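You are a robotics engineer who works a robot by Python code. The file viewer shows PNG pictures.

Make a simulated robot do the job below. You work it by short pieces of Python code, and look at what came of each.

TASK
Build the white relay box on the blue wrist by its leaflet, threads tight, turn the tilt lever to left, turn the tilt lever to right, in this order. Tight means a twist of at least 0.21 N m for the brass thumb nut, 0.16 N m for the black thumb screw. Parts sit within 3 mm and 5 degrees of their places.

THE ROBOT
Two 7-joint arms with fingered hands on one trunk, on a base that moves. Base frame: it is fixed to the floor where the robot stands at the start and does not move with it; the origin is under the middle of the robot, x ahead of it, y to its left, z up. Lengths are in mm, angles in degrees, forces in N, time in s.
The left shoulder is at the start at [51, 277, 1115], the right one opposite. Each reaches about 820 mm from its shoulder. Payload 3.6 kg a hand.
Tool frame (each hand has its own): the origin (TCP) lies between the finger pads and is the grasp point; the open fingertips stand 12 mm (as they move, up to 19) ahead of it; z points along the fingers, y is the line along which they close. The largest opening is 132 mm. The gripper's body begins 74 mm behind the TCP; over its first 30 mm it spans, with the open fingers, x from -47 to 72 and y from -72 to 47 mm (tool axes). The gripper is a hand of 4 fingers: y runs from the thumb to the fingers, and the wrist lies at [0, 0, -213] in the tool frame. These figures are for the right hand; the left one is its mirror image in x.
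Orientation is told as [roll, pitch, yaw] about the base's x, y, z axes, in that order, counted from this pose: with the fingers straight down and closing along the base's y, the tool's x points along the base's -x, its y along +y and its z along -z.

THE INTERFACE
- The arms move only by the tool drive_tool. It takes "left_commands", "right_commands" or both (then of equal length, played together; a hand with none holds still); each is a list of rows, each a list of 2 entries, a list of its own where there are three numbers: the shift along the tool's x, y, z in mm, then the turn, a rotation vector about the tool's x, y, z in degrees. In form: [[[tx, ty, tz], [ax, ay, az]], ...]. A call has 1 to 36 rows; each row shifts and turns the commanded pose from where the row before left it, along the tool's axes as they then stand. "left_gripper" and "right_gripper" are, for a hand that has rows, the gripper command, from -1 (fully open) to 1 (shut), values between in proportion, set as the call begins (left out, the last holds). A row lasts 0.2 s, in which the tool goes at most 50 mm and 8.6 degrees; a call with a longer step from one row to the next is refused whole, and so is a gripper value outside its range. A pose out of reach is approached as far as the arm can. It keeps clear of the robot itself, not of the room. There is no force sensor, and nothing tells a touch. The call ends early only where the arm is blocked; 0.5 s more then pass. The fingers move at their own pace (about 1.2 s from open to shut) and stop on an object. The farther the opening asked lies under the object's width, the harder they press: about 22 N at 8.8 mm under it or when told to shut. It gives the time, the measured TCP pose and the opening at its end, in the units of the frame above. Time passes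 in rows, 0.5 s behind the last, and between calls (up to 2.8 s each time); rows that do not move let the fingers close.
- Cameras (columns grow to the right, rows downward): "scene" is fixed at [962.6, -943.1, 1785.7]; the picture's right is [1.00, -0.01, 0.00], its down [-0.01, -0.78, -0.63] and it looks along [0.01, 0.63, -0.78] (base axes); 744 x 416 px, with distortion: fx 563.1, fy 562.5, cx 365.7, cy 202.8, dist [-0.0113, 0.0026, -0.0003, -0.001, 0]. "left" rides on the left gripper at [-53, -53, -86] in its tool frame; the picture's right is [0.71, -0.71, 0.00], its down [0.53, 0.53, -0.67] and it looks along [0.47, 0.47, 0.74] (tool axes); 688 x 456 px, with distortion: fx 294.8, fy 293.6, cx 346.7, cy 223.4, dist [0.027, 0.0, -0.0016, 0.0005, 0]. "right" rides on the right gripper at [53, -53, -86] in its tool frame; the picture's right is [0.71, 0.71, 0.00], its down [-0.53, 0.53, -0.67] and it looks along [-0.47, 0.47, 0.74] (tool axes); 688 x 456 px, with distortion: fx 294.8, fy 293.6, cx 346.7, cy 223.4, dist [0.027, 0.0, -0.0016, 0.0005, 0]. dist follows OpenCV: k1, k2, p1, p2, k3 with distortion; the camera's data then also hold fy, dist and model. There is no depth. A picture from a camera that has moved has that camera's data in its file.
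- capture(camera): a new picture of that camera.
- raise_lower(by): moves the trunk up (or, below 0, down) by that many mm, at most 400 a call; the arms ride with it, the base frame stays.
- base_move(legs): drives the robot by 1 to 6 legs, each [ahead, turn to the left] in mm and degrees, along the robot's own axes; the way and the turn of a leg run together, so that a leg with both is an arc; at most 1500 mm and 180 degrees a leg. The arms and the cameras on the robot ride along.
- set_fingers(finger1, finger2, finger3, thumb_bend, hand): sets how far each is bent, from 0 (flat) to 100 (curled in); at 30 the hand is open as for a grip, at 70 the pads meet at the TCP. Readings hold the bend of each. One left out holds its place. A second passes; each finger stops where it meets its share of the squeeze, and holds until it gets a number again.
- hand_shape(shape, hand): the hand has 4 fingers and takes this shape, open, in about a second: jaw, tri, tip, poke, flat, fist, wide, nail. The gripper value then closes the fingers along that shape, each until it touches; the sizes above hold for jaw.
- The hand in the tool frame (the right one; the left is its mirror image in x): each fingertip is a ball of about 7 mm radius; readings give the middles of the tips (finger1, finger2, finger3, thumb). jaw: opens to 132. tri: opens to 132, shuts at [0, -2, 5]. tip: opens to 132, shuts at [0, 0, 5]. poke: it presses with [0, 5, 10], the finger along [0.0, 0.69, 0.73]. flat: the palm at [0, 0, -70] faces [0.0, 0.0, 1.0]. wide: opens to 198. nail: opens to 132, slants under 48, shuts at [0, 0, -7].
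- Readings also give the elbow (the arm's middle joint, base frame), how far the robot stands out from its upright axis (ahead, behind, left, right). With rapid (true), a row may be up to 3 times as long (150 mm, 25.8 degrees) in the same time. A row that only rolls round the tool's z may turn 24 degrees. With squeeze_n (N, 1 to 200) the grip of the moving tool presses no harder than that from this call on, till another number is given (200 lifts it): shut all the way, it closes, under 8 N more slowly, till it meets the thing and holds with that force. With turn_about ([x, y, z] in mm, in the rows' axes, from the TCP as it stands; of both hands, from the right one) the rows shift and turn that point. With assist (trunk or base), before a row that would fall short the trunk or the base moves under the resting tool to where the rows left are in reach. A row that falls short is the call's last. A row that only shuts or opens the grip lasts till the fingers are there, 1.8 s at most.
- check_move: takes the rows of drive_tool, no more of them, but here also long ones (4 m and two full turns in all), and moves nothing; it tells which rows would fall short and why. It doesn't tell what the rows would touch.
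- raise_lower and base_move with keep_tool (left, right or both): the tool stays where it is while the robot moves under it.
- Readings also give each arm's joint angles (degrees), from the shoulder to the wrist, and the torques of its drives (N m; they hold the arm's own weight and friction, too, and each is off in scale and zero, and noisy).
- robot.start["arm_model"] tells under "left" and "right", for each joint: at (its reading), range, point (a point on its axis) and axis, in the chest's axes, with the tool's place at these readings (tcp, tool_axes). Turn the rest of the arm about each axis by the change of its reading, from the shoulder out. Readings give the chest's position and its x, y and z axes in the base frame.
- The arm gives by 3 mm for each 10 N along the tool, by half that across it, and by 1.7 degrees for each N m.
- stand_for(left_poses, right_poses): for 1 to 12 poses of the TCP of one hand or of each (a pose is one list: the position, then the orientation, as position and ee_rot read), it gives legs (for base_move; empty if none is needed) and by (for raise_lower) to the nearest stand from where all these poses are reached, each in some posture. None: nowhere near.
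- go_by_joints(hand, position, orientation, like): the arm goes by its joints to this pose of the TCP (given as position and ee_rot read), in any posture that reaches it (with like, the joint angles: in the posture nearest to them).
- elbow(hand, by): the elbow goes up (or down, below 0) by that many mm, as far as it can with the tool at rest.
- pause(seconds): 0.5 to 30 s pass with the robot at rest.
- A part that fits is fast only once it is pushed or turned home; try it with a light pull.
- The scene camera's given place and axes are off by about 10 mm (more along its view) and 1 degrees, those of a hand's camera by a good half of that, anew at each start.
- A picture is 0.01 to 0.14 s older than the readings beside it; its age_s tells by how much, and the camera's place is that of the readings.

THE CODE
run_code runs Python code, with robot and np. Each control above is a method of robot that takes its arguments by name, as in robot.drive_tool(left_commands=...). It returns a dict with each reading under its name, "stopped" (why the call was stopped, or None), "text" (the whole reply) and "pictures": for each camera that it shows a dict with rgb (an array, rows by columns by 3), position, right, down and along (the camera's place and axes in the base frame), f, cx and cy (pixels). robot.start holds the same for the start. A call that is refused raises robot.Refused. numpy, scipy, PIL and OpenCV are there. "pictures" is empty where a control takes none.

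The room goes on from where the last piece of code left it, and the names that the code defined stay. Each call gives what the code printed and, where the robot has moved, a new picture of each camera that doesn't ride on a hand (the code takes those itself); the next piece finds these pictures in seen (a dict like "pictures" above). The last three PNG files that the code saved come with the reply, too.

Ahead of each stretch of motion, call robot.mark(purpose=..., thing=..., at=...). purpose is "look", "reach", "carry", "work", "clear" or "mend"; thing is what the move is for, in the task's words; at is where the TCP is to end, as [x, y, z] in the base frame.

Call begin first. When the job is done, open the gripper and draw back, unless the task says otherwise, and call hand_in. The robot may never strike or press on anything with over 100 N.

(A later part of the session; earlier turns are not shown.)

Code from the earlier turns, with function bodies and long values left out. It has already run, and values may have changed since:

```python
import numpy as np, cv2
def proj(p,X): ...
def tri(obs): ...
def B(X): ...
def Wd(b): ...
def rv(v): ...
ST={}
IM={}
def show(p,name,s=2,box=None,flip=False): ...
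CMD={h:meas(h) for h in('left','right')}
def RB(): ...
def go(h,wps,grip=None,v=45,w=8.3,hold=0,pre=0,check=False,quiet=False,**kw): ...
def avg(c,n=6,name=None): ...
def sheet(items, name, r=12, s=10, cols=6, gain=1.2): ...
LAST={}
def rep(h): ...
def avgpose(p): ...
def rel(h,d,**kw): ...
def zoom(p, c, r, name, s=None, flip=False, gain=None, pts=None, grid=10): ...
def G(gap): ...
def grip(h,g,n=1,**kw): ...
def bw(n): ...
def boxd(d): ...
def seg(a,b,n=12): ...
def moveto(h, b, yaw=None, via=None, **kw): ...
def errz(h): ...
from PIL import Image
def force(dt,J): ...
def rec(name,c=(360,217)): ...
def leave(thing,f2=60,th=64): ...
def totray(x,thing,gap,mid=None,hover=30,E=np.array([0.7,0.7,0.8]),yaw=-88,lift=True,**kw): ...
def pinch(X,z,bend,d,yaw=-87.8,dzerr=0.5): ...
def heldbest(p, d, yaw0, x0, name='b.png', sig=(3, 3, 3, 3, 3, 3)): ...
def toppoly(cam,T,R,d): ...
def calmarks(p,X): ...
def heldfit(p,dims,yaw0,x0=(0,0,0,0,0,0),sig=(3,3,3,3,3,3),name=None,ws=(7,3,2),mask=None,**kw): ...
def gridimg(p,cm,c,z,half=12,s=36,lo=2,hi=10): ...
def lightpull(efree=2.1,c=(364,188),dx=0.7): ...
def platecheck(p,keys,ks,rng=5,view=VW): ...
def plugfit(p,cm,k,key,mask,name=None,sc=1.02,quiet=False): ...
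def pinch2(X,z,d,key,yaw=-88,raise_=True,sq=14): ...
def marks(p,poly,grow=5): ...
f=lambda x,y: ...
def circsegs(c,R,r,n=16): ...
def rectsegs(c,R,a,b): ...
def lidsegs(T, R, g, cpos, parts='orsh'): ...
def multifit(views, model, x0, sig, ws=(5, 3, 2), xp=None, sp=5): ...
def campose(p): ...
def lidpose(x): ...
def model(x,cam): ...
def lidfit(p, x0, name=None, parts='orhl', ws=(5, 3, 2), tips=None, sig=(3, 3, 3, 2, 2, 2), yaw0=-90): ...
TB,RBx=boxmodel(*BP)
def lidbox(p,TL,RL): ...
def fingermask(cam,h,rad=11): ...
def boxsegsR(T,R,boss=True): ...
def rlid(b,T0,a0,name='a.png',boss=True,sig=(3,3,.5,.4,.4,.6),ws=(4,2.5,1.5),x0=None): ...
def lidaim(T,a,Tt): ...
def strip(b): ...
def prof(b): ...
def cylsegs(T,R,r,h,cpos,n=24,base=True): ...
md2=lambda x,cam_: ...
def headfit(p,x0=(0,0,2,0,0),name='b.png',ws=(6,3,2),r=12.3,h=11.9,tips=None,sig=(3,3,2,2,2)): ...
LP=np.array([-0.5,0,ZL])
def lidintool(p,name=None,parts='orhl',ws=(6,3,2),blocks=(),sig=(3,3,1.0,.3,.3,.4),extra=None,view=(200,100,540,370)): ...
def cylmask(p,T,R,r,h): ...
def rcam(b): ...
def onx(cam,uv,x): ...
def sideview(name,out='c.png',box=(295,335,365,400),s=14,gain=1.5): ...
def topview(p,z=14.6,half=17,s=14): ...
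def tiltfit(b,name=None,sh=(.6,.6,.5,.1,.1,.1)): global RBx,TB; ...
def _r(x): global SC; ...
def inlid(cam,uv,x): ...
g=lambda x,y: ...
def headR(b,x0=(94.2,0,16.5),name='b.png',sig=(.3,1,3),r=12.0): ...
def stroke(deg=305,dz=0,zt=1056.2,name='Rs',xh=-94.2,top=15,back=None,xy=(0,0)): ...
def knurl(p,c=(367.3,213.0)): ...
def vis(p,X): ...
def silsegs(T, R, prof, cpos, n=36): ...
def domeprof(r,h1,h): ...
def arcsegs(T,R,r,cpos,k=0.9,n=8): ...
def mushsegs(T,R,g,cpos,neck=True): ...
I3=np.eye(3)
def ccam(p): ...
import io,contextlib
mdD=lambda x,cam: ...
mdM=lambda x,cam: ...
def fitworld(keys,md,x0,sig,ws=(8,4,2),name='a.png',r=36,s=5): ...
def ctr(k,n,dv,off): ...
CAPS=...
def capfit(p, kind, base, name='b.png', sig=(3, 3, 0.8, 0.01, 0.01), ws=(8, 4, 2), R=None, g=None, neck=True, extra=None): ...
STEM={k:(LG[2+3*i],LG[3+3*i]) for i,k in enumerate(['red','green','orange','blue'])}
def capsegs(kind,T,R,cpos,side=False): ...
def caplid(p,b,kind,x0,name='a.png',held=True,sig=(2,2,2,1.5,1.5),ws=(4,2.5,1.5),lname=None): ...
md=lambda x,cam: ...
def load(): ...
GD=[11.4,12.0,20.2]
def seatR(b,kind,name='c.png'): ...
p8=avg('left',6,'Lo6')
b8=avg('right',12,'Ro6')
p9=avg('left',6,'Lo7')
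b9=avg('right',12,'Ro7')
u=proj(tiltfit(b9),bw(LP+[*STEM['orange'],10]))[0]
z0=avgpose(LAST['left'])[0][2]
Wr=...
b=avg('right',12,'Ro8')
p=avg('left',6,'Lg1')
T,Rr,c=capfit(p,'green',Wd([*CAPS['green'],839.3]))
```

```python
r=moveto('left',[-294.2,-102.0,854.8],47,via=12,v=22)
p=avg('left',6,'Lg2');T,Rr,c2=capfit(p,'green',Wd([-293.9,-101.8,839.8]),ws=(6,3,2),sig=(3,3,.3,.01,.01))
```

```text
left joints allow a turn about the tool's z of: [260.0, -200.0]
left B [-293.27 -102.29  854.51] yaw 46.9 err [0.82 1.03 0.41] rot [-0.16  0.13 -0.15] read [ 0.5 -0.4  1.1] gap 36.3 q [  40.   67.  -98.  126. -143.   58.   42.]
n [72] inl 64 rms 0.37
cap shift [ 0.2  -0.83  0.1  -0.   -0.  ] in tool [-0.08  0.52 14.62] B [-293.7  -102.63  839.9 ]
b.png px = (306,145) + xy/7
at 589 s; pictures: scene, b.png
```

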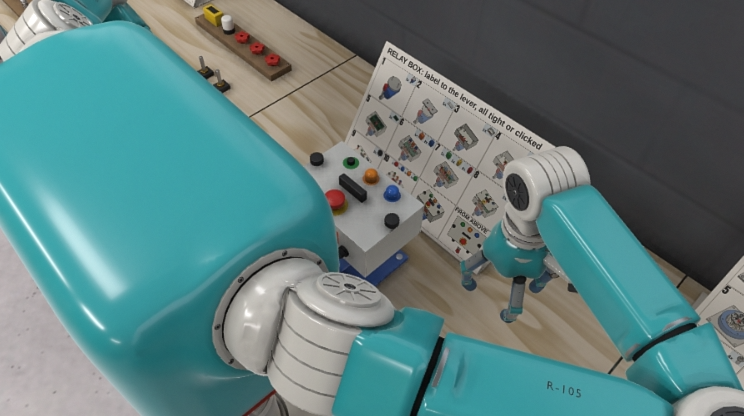

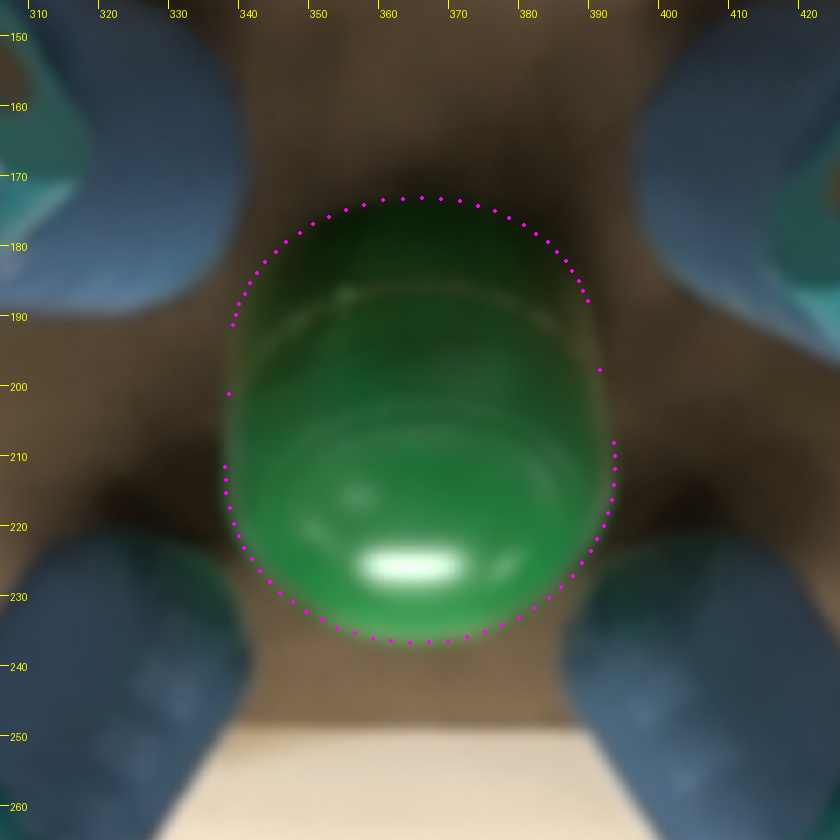

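```python
grip('left',G(14.5),squeeze_n=12)
p=avg('left',6,'Lg3');gap=ST['left_finger_gap'];assert 20<gap<26,gap
tiltfit(avg('right',8))
sb=B(bw(LP+[*STEM['green'],0]));print(sb)
c=B(CMD['left'][0])
Wc=[(c+[0,0,20],47,10),((-293,-101,915),47),((-278,-65,975),47),((-228,5,1070),47),((-135,38,1096),47),((-72,52,1092),47),((sb[0]+1.2,sb[1]-2.2,1071.5),47,25)]
robot.mark(purpose='carry',thing='green cap',at=[float(v) for v in Wd([sb[0],sb[1],1057]).round(0)])
r=go('left',Wc);print(ST['left_fingertips'],ST['left_joint torques'])
p=avg('left',6,'Lg4');show(p['rgb']*1.2,'b.png',2)
b=avg('right',10,'Rg4')
pos,Rt=avgpose(p);x0=RBx.T@(pos+Rt@[-0.3,-0.3,16.5]-bw(LP+[*STEM['green'],0]))+[-1.2,0,0];print(x0)
xc=caplid(p,b,'green',[*x0,0,0],ws=(6,3,1.5))
```

```text
left t 590.7 gap 21.6 [65.0, 65.0, 65.0, 63.0] [[-14.7, 0.0, 5.2], [0.6, 16.0, 4.2], [16.2, 0.3, 3.9], [0.5, -15.0, 4.0]]
n [164] inl 164 rms 0.34
tilt 0.01 shift [ 0.38  1.89  0.18 -0.06  0.04  0.03]
[ -54.61   55.72 1040.61]
left joints allow a turn about the tool's z of: [220.0, -120.0]
left B [ -54.34   55.23 1073.18] yaw 47.0 err [-0.92  1.71  1.68] rot [-0.06  0.05 -0.05] read [-0.6  1.4  2.4] gap 22.0 q [ 83.  36. -82. 111. -95.  80.  48.]
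[[-14.7, 0.0, 5.2], [-0.8, 15.9, 3.9], [16.2, 0.3, 3.9], [0.5, -15.0, 4.0]] [11.38, 5.18, 8.45, 1.12, 0.13, 0.09, -0.09]
[-0.96 -0.09 16.08]
n [177] inl 176 rms 0.35
tilt -0.06 shift [ 0.55  1.97  0.21 -0.07  0.05  0.01]
n [53] inl 50 rms 0.36
lid shift [ 1.43 -1.13  0.57  0.07 -0.07 -0.17] hand in lid [-53.07  44.51  32.07]
n [21, 25] inl 45 rms 0.34
cap base over stem [-0.51 -0.49 17.52  0.3  -0.16]  TCP over stem [-1.07  0.51 32.07]
at 594 s; pictures: scene, b.png, a.png
```

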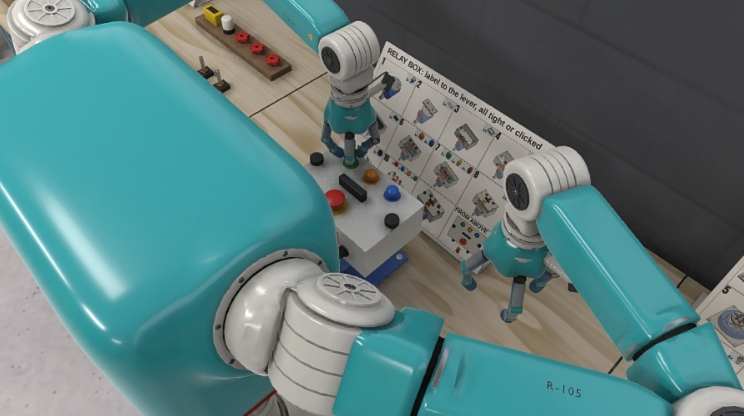

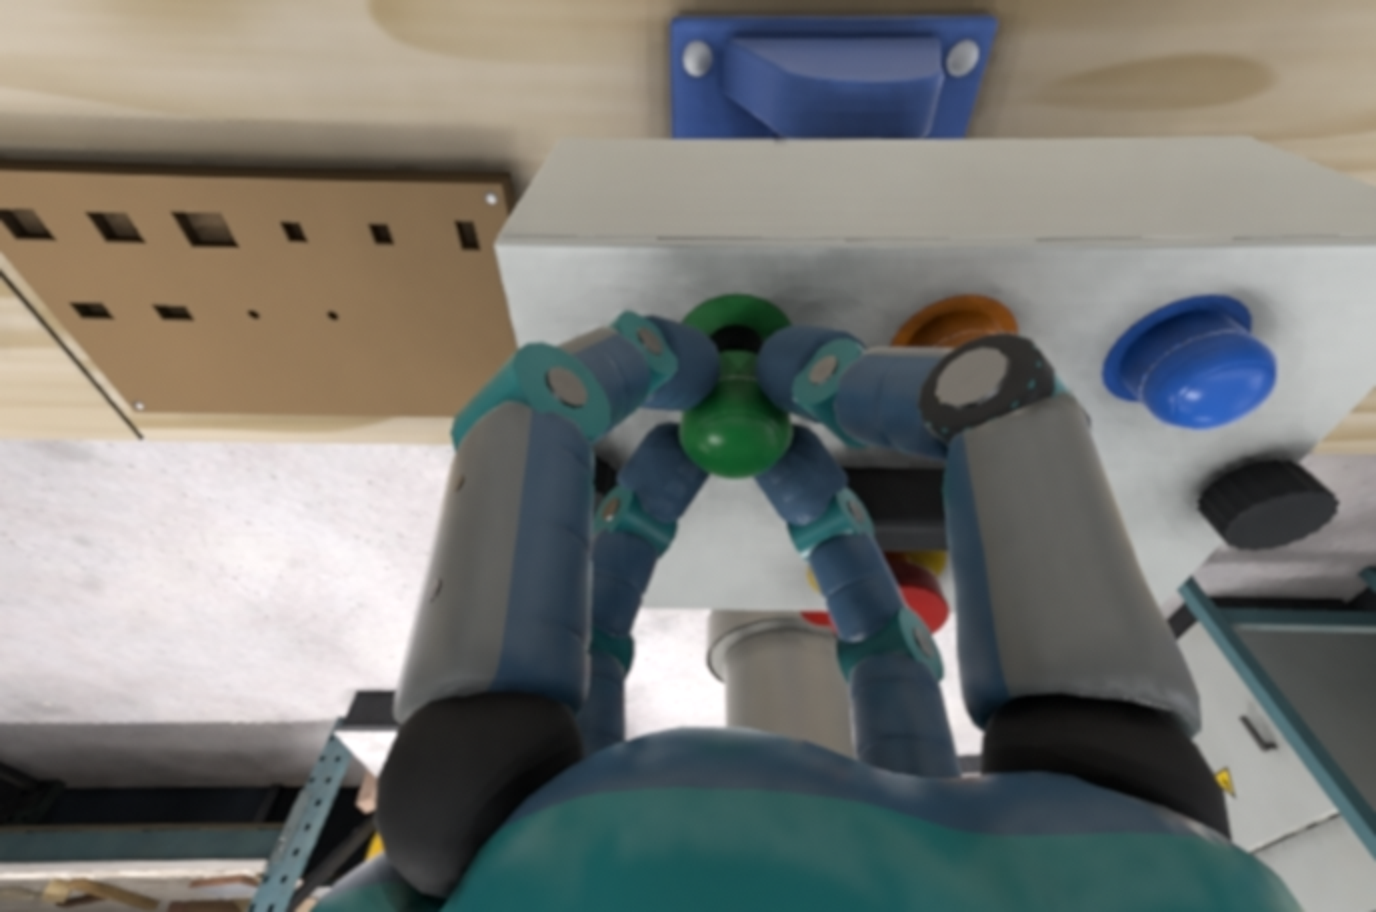

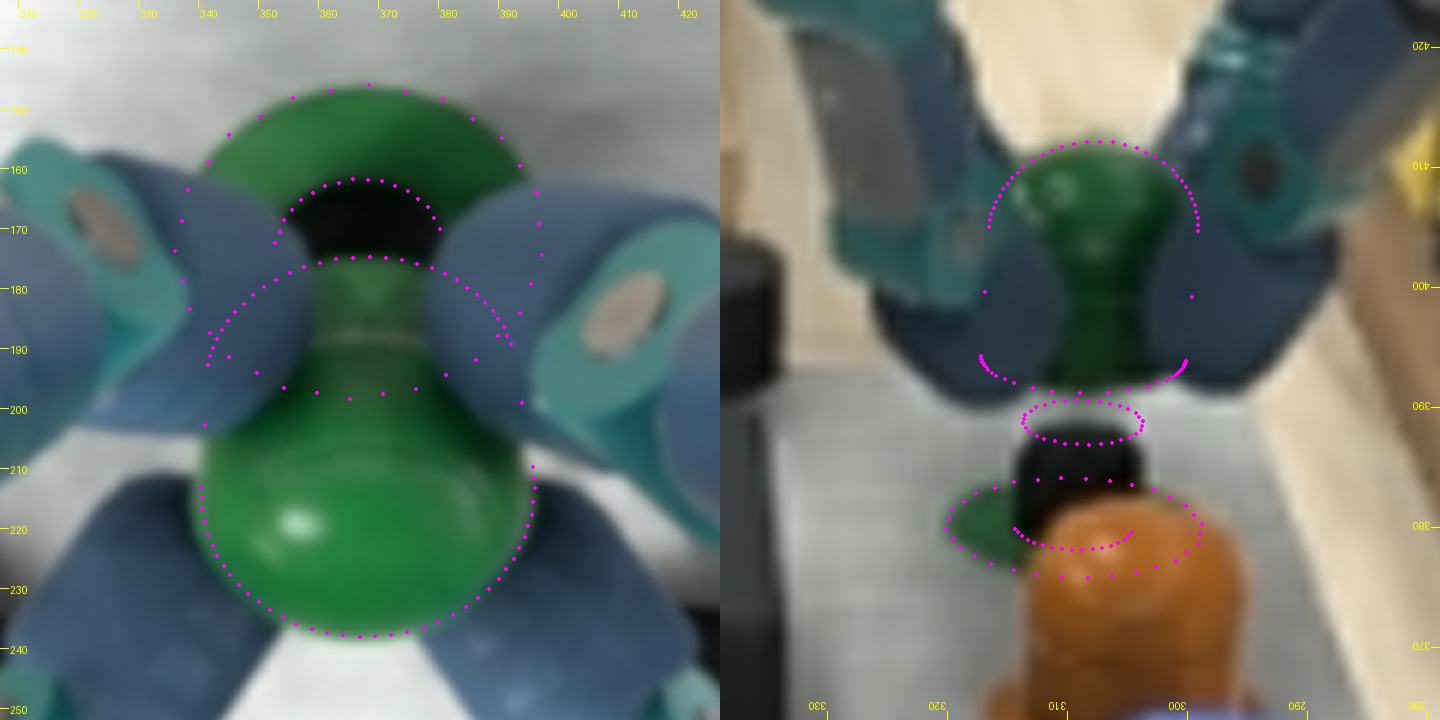

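```python
t0=np.array(ST['left_joint torques']);c=B(CMD['left'][0])
r=go('left',[(c+boxd([0.6,0.4,-7]),None,4),(c+boxd([0.6,0.4,-12.5]),None,2)]);load()
p=avg('left',6,'Lg5');b=avg('right',10,'Rg5');xc=caplid(p,b,'green',[0,0,4.8,0,0],ws=(4,2.5,1.5))
```

```text
left joints allow a turn about the tool's z of: [220.0, -130.0]
left B [ -52.78   56.1  1060.64] yaw 46.9 err [0.03 2.15 1.64] rot [-0.07 -0.03 -0.12] read [0.2 1.7 1.6] gap 22.1 q [ 82.  35. -83. 110. -96.  80.  48.]
err z 1.6 force [ 1.1 -0.1 -1.8] gap 22.1
n [159] inl 158 rms 0.35
tilt -0.11 shift [ 0.41  1.88  0.29 -0.05  0.06  0.03]
n [46] inl 37 rms 0.38
lid shift [ 2.39 -0.74 -0.31  0.08 -0.14 -0.09] hand in lid [-52.23  45.    20.51]
n [22, 27] inl 49 rms 0.34
cap base over stem [ 0.56 -0.25  5.82  0.49 -0.44]  TCP over stem [-0.23  1.   20.51]
at 596 s; pictures: scene, a.png
```

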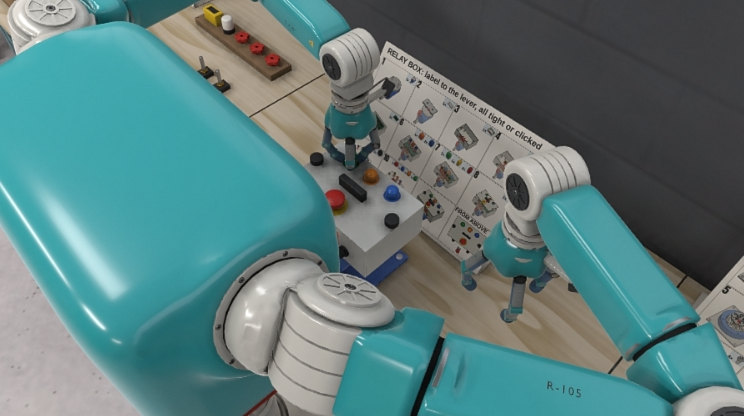

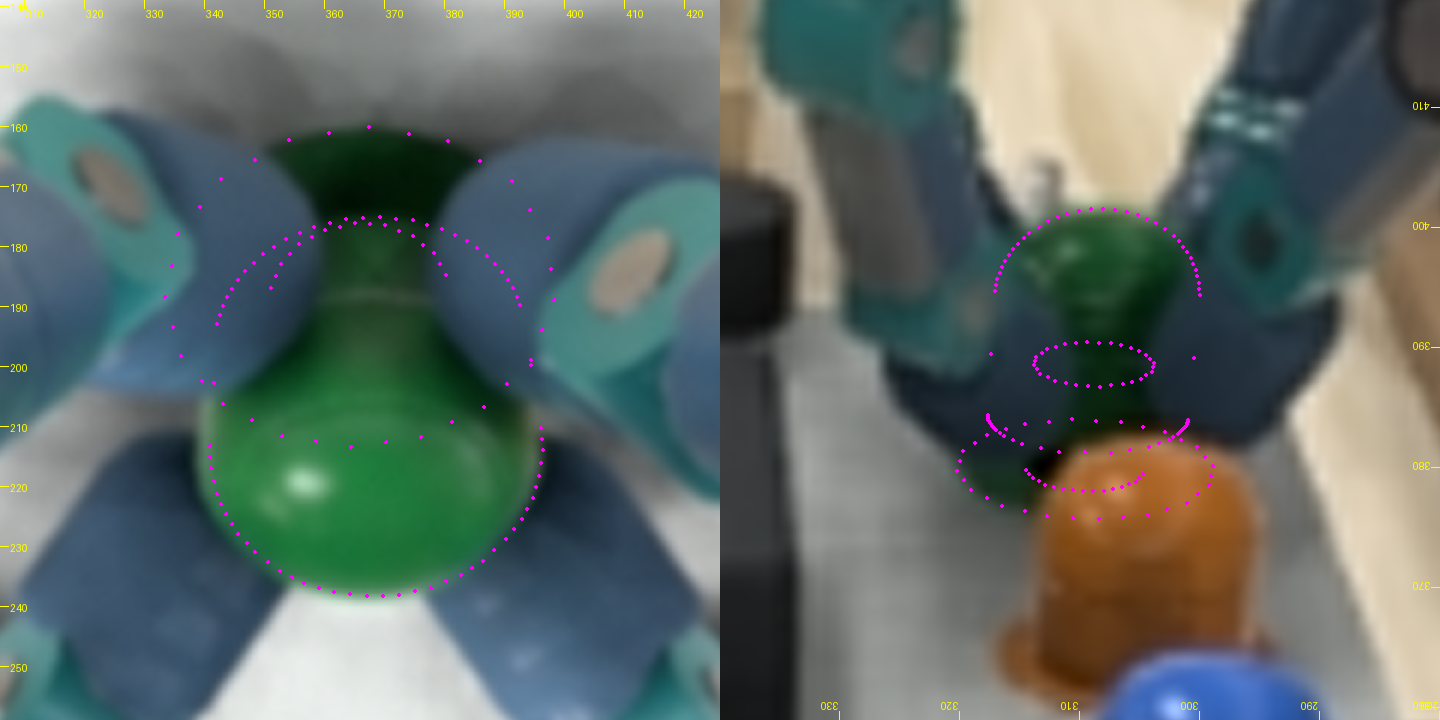

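```python
robot.mark(purpose='work',thing='green cap',at=[float(v) for v in Wd([sb[0],sb[1],1055]).round(0)])
r=rel('left',boxd([0,0,-10.6]),v=2.0);load();print(ST['left_fingertips'])
p8=avg('left',6,'Lg6');b8=avg('right',12,'Rg6');xc=caplid(p8,b8,'green',[0,0,1,0,0],ws=(2,1.5))
sheet([('blue',IM['Lb6'],(367,198)),('orange',IM['Lo6'],(367,198)),('green',p8,(367,198))],'b.png',r=45,s=5,cols=3)
```

```text
left joints allow a turn about the tool's z of: [220.0, -130.0]
left B [ -53.     56.57 1051.48] yaw 47.0 err [-0.2   2.63  3.08] rot [ 0.17 -0.2  -0.04] read [-1.3  2.6  3. ] gap 23.0 q [ 81.  35. -84. 110. -98.  79.  48.]
err z 3.0 force [ 1.7 -2.5 -7.1] gap 23.0
[[-11.6, -0.4, 2.5], [-0.4, 12.4, 2.2], [12.2, -0.4, 2.2], [0.1, -12.1, 2.3]]
n [145] inl 145 rms 0.34
tilt 0.02 shift [ 0.17  1.67  0.51 -0.02  0.1   0.09]
n [44] inl 39 rms 0.38
lid shift [ 2.11 -0.55 -0.33  0.04 -0.25 -0.06] hand in lid [-52.45  45.29  11.35]
n [12, 18] inl 30 rms 0.28
cap base over stem [ 0.24 -0.34  0.28 -0.08  0.24]  TCP over stem [-0.45  1.29 11.35]
at 599 s; pictures: scene, a.png, b.png
```

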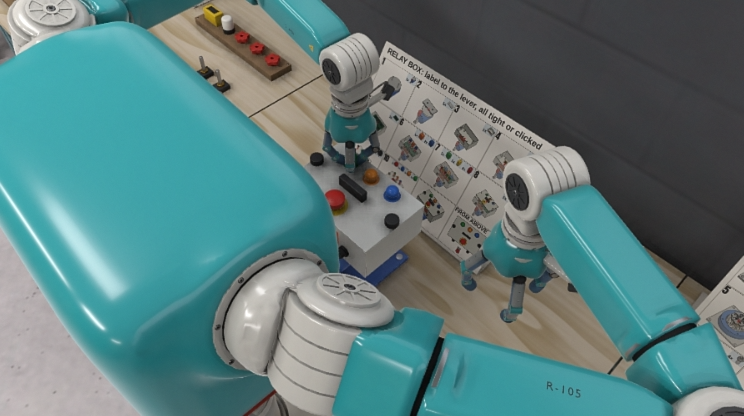

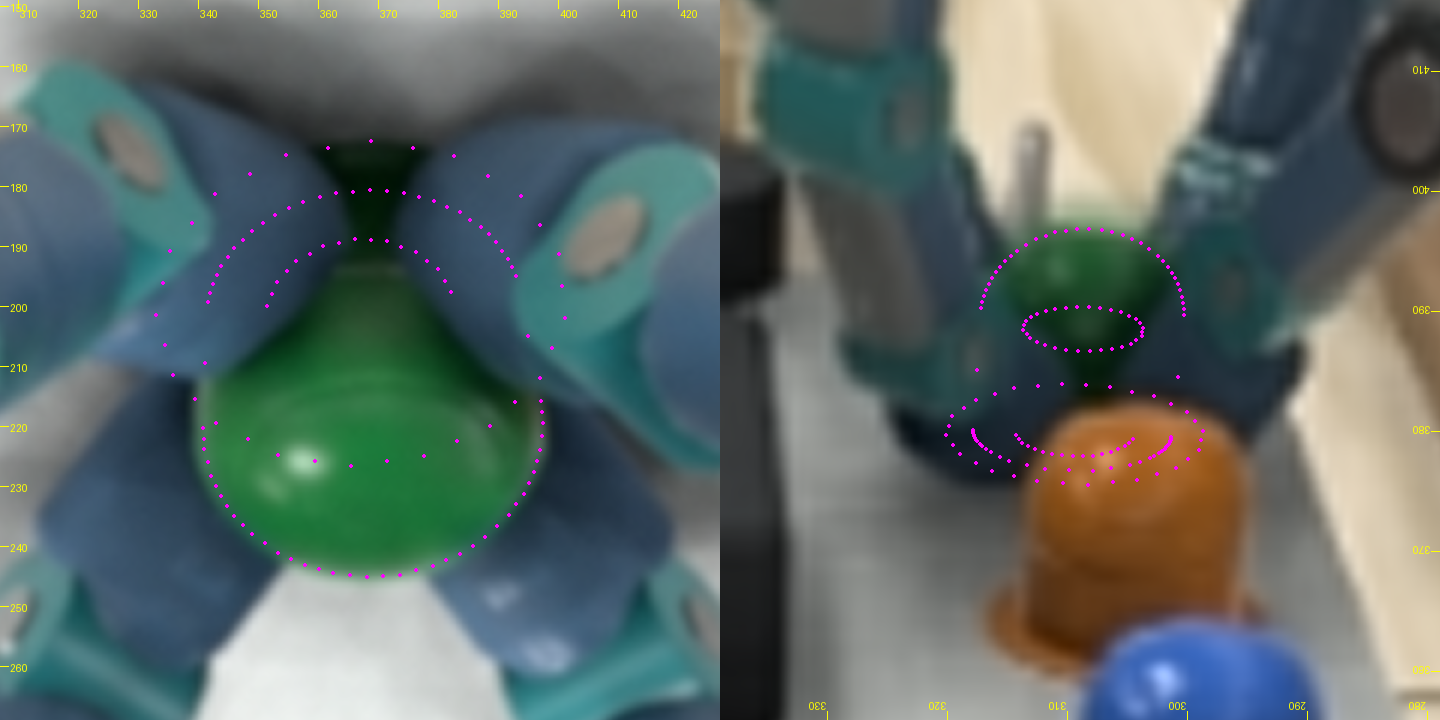

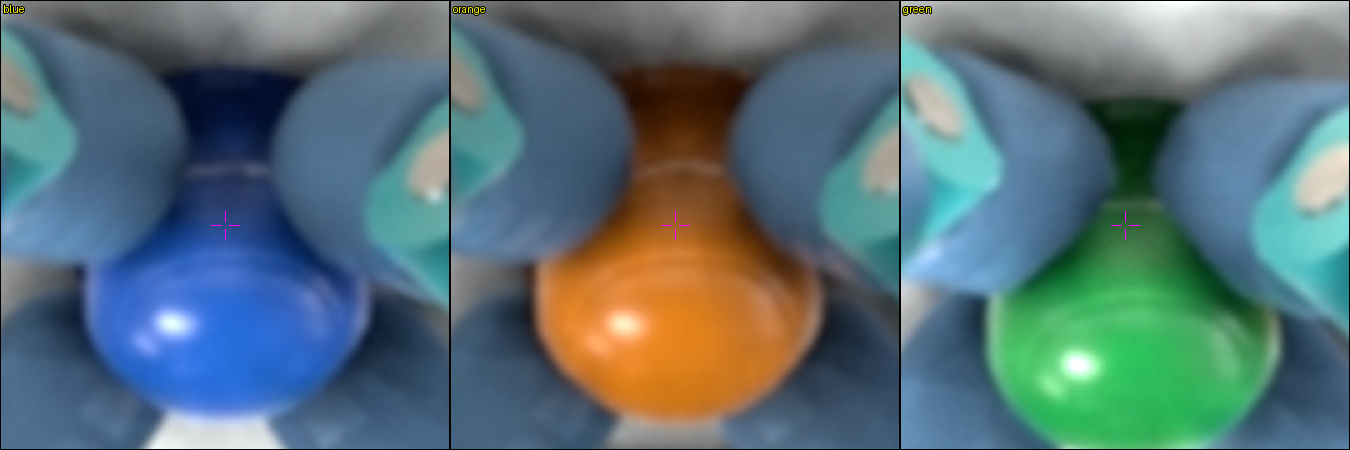

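```python
r=rel('left',boxd([0,0,4.0]),v=2);load();print(ST['left_fingertips'])
p9=avg('left',6,'Lg7');b9=avg('right',12,'Rg7')
u=proj(tiltfit(b9),bw(LP+[*STEM['green'],10]))[0]
sheet([('press',b8,u),('pull',b9,u)],'b.png',r=22,s=14,cols=2);sheet([('press',p8,(367,205)),('pull',p9,(367,205))],'a.png',r=45,s=7,cols=2)
```

```text
left joints allow a turn about the tool's z of: [220.0, -130.0]
left B [ -53.2    55.28 1059.39] yaw 46.9 err [-0.41  1.34  6.99] rot [ 0.16 -0.05 -0.1 ] read [-0.5  1.1  6.1] gap 16.7 q [ 82.  35. -83. 110. -97.  80.  48.]
err z 6.5 force [  4.3  -0.1 -19. ] gap 16.7
[[-4.9, -0.5, 1.4], [-0.9, 7.0, 1.2], [6.5, 0.0, -0.4], [-0.1, -10.3, 1.5]]
n [158] inl 154 rms 0.35
tilt -0.02 shift [ 0.42  1.79  0.52 -0.02  0.08  0.06]
at 605 s; pictures: scene, b.png, a.png
```

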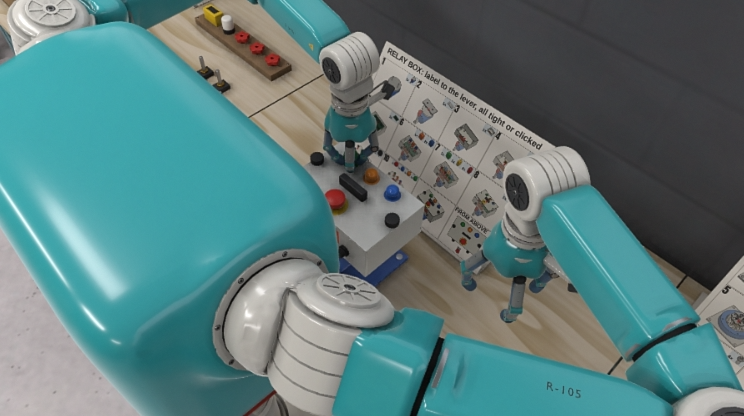

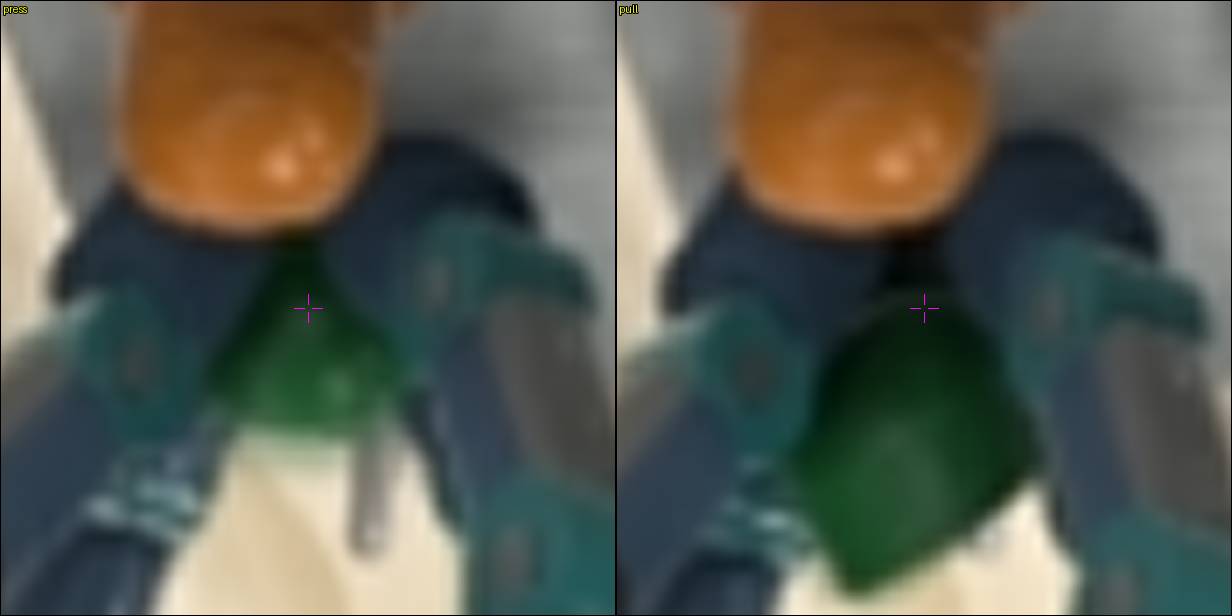

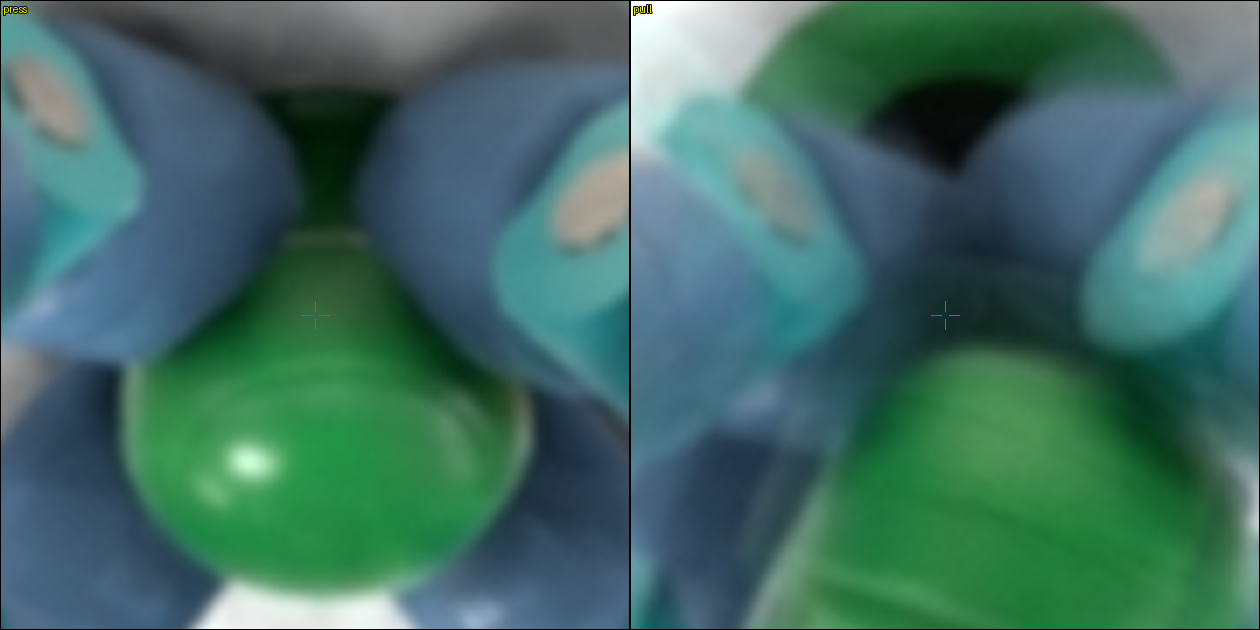

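```python
p=avg('left',6,'Lg8');b=avg('right',12,'Rg8');rep('left')
show(p['rgb']*1.3,'a.png',3,(190,90,540,400))
show(b['rgb']*1.4,'b.png',10,(260,355,360,455),flip=True)
print(ST['left_fingertips'],ST['left_bend'],ST['left_finger_gap'])
```

```text
left B [ -53.09   55.09 1056.56] yaw 47.0 err [-0.3   1.14  4.16] rot [ 0.02 -0.03 -0.04] read [-0.5  1.1  6.1] gap 16.7 q [ 82.  35. -83. 110. -97.  80.  48.]
[[-4.9, -0.5, 1.4], [-0.9, 7.0, 1.2], [6.5, 0.0, -0.4], [-0.1, -10.3, 1.5]] [72.0, 72.0, 72.0, 65.0] 16.7
at 611 s; pictures: a.png, b.png
```

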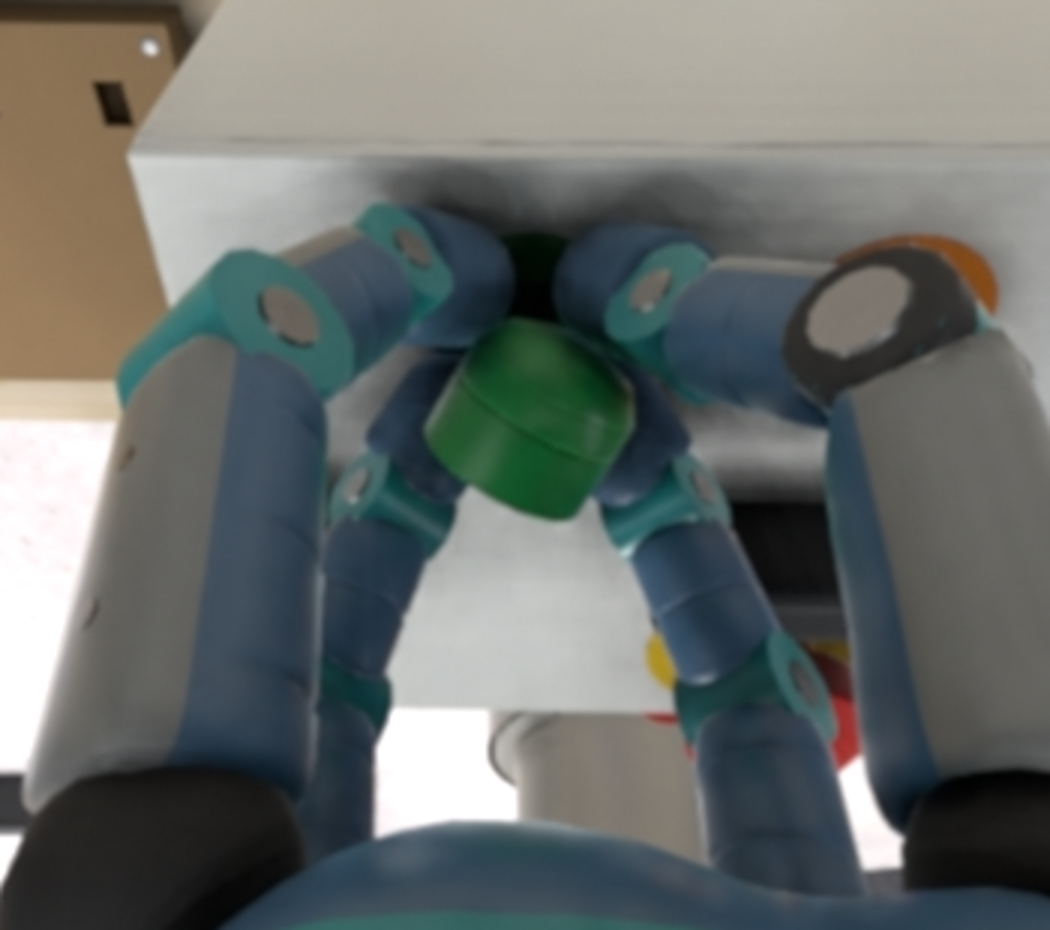

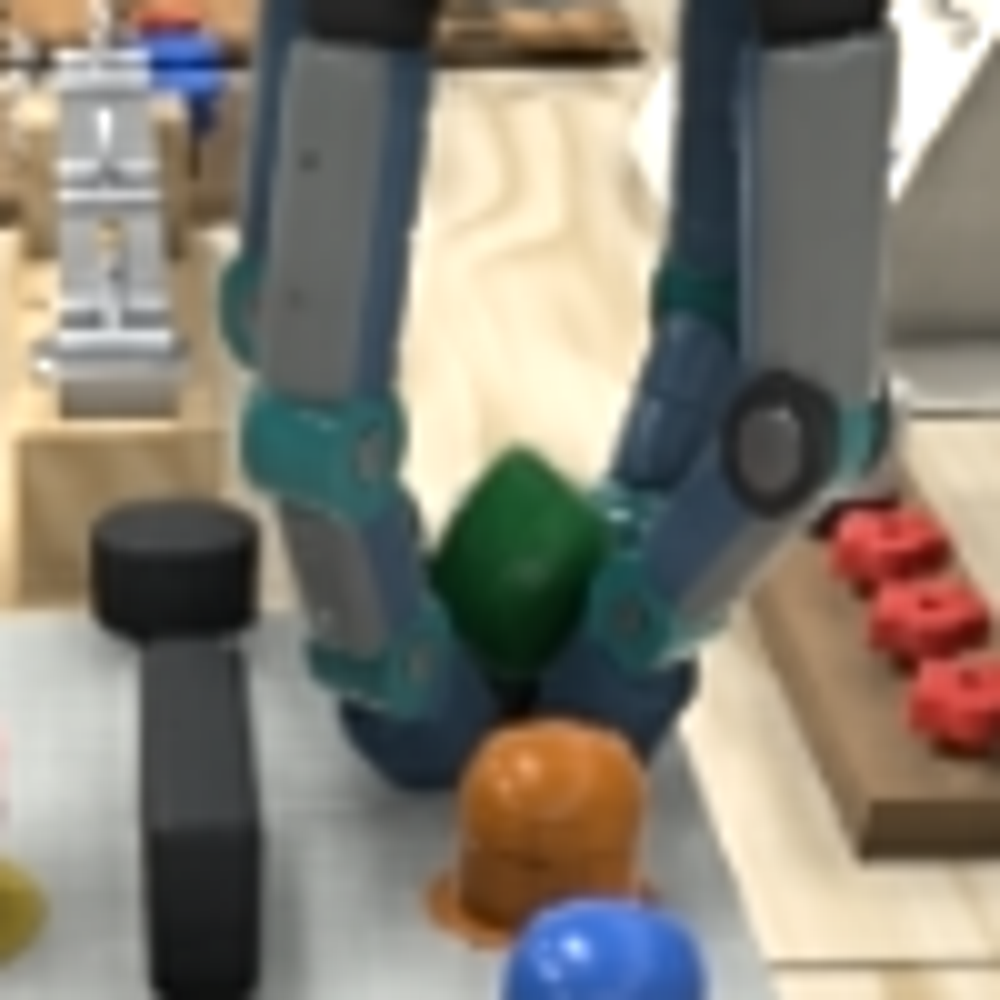

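```python
robot.mark(purpose='mend',thing='green cap',at=[float(v) for v in Wd([-54,55,1085]).round(0)])
c=B(CMD['left'][0])
r=go('left',[(c+[0,0,12],None,3),(c+[-2,0,32],None,7)]);print(ST['left_fingertips'],ST['left_bend'],ST['left_finger_gap'],r['time_s'])
p=avg('left',3,'Lg9');b=avg('right',4,'Rg9')
show(p['rgb']*1.3,'a.png',3,(190,90,540,400))
show(b['rgb']*1.4,'b.png',10,(260,355,360,455),flip=True)
print(ST['right_bend'],ST['right_fingertips'])
```

```text
left joints allow a turn about the tool's z of: [220.0, -120.0]
left B [ -54.54   56.71 1086.05] yaw 47.0 err [0.25 2.77 1.65] rot [-0.    0.02 -0.01] read [0.1 1.8 2.3] gap 14.6 q [ 84.  36. -81. 111. -94.  82.  48.]
[[-14.1, -0.6, 4.6], [0.1, 14.3, 5.3], [13.7, -0.5, 4.0], [0.9, -14.1, 5.6]] [65.0, 65.0, 66.0, 66.0] 14.6 612.8
[48.0, 48.0, 48.0, 48.0] [[42.5, 0.1, 5.1], [0.2, 41.5, 5.4], [-41.7, 0.2, 4.9], [-0.2, -43.2, 4.7]]
at 613 s; pictures: scene, a.png, b.png
```

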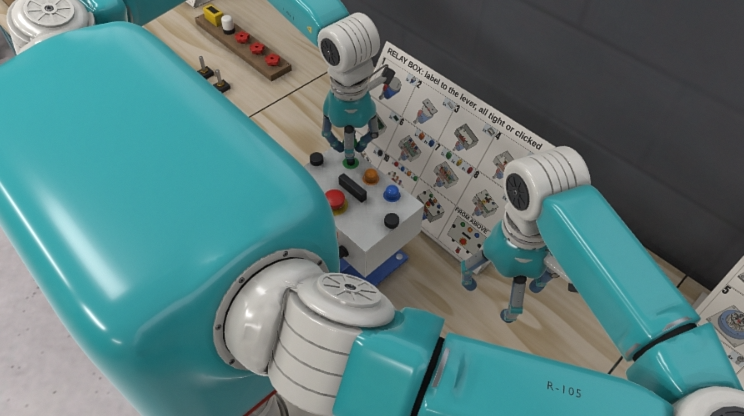

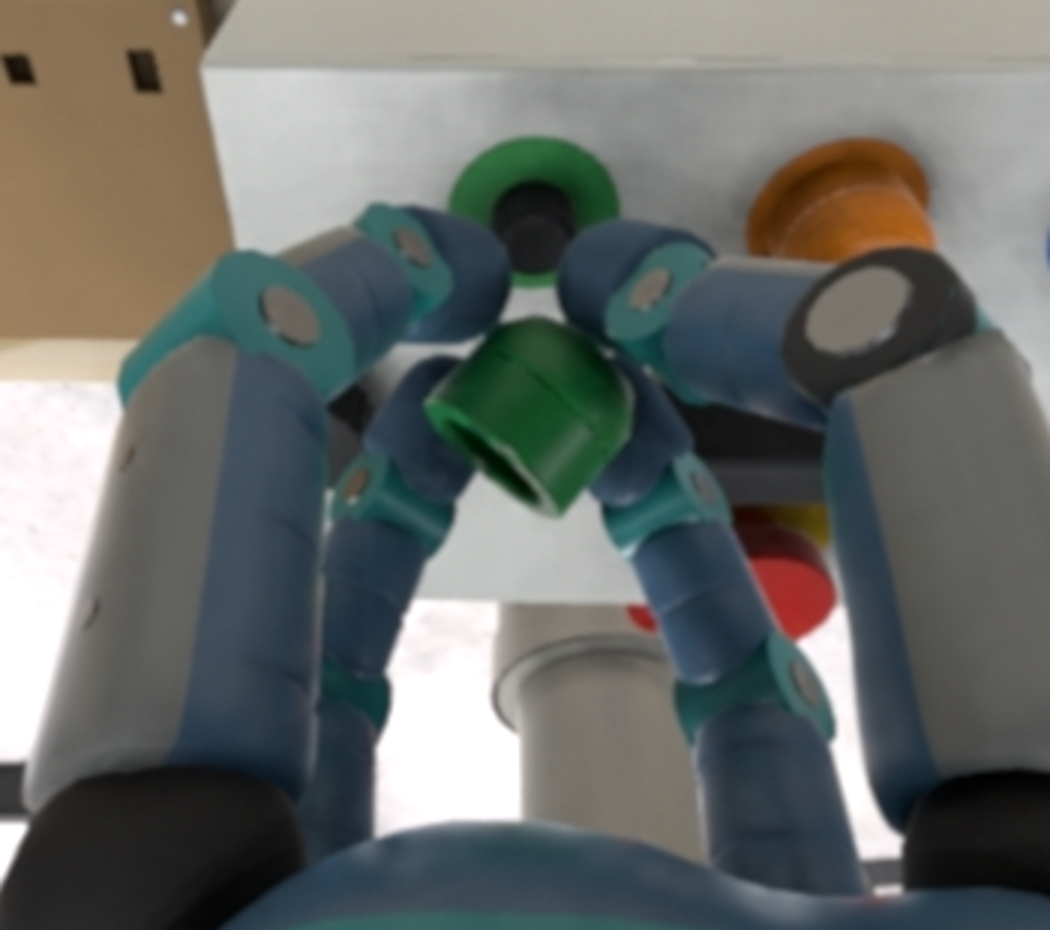

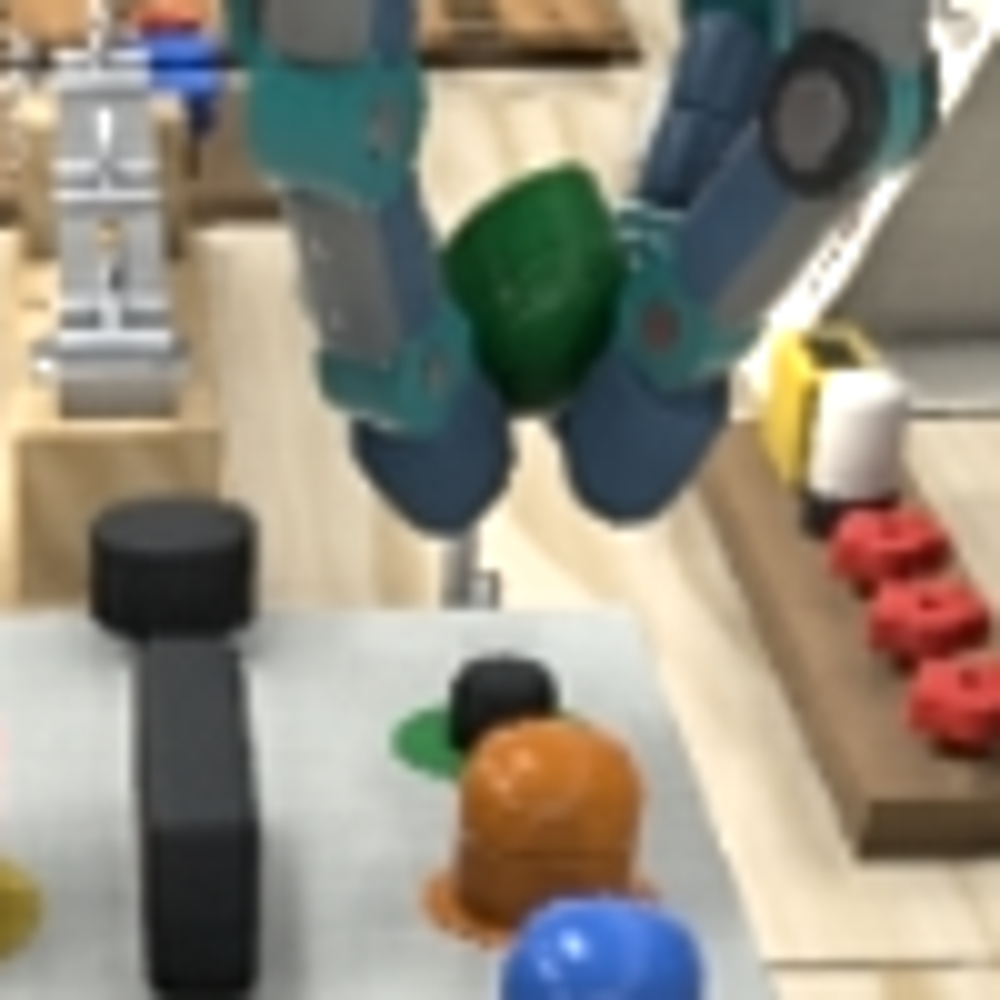

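```python
def axR(a):
    a=np.array(a,float);a/=np.linalg.norm(a);e=np.cross([0,0,1.],a);s=np.linalg.norm(e)
    return rv(e/s*np.arctan2(s,a[2])) if s>1e-6 else (I3 if a[2]>0 else np.diag([1,-1,-1.]))
def cappose(views,c0,a0,sig=(4,4,4,15,15),ws=(8,4,2),name='a.png',rim=True,rr=(55,30)):
    # views: (pic,cam,mask); c0 centre (10 mm over the base), a0 direction of the dome, in the cameras' frame
    R0_=axR(a0)
    def pose(x):
        R=R0_@rv(np.radians([x[3],x[4],0]));return np.array(c0)+x[:3]-10*R[:,2],R
    def md(x,cam):
        T,R=pose(x);cp=np.array(cam['position']);S=silsegs(T,R,domeprof(*GD),cp)
        if rim and (R0_[:,2]@(cp-c0))<0:S+=circsegs(T,R,GD[0]-0.2,16)
        return S
    V=[(q,(lambda c:lambda x:c)(cam),mk) for q,cam,mk in views]
    x=multifit(V,md,np.zeros(5),sig,ws,sp=2);T,R=pose(x)
    out=Image.new('RGB',(660*len(views),660))
    for i,(q,cam,mk) in enumerate(views):
        pts=np.concatenate([proj(cam,seg(a,b_,3)) for a,b_ in md(x,cam)]);r_=int(np.clip(np.ptp(pts,axis=0).max()*0.85,22,80))
        with contextlib.redirect_stdout(io.StringIO()):zoom(q,(pts.min(0)+pts.max(0))/2,r_,name,s=int(330/r_),pts=pts)
        out.paste(Image.open(name),(660*i,0))
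    out.save(name);return T+10*R[:,2],R[:,2]
cL=ccam(p);cR=tiltfit(b)
X,e=tri([(cL,(190+530/3,90+415/3)),(cR,(360-535/10,455-285/10))]);pos,Rt=avgpose(p);print(B(X),e,Rt.T@(X-pos))
C,a=cappose([(p,cL,None),(b,cR,fingermask(cR,'left',rad=6))],X,RB()@[0.4,0.3,-0.85])
print('centre tool',(Rt.T@(C-pos)).round(1),'dome dir bench',(RB().T@a).round(2),'from upright %.0f'%np.degrees(np.arccos(a[2])),'tool',(Rt.T@a).round(2))
```

```text
n [178] inl 178 rms 0.34
tilt -0.09 shift [ 0.06  1.72  0.19 -0.08  0.07  0.09]
[ -55.27   55.63 1093.53] [1.0, 1.0] [ 0.21  1.29 -7.48]
n [136, 39] inl 142 rms 0.42
centre tool [ 0.6 -0.4 -4.9] dome dir bench [ 0.65  0.46 -0.61] from upright 127 tool [ 0.16 -0.78  0.61]
at 613 s; pictures: a.png
```

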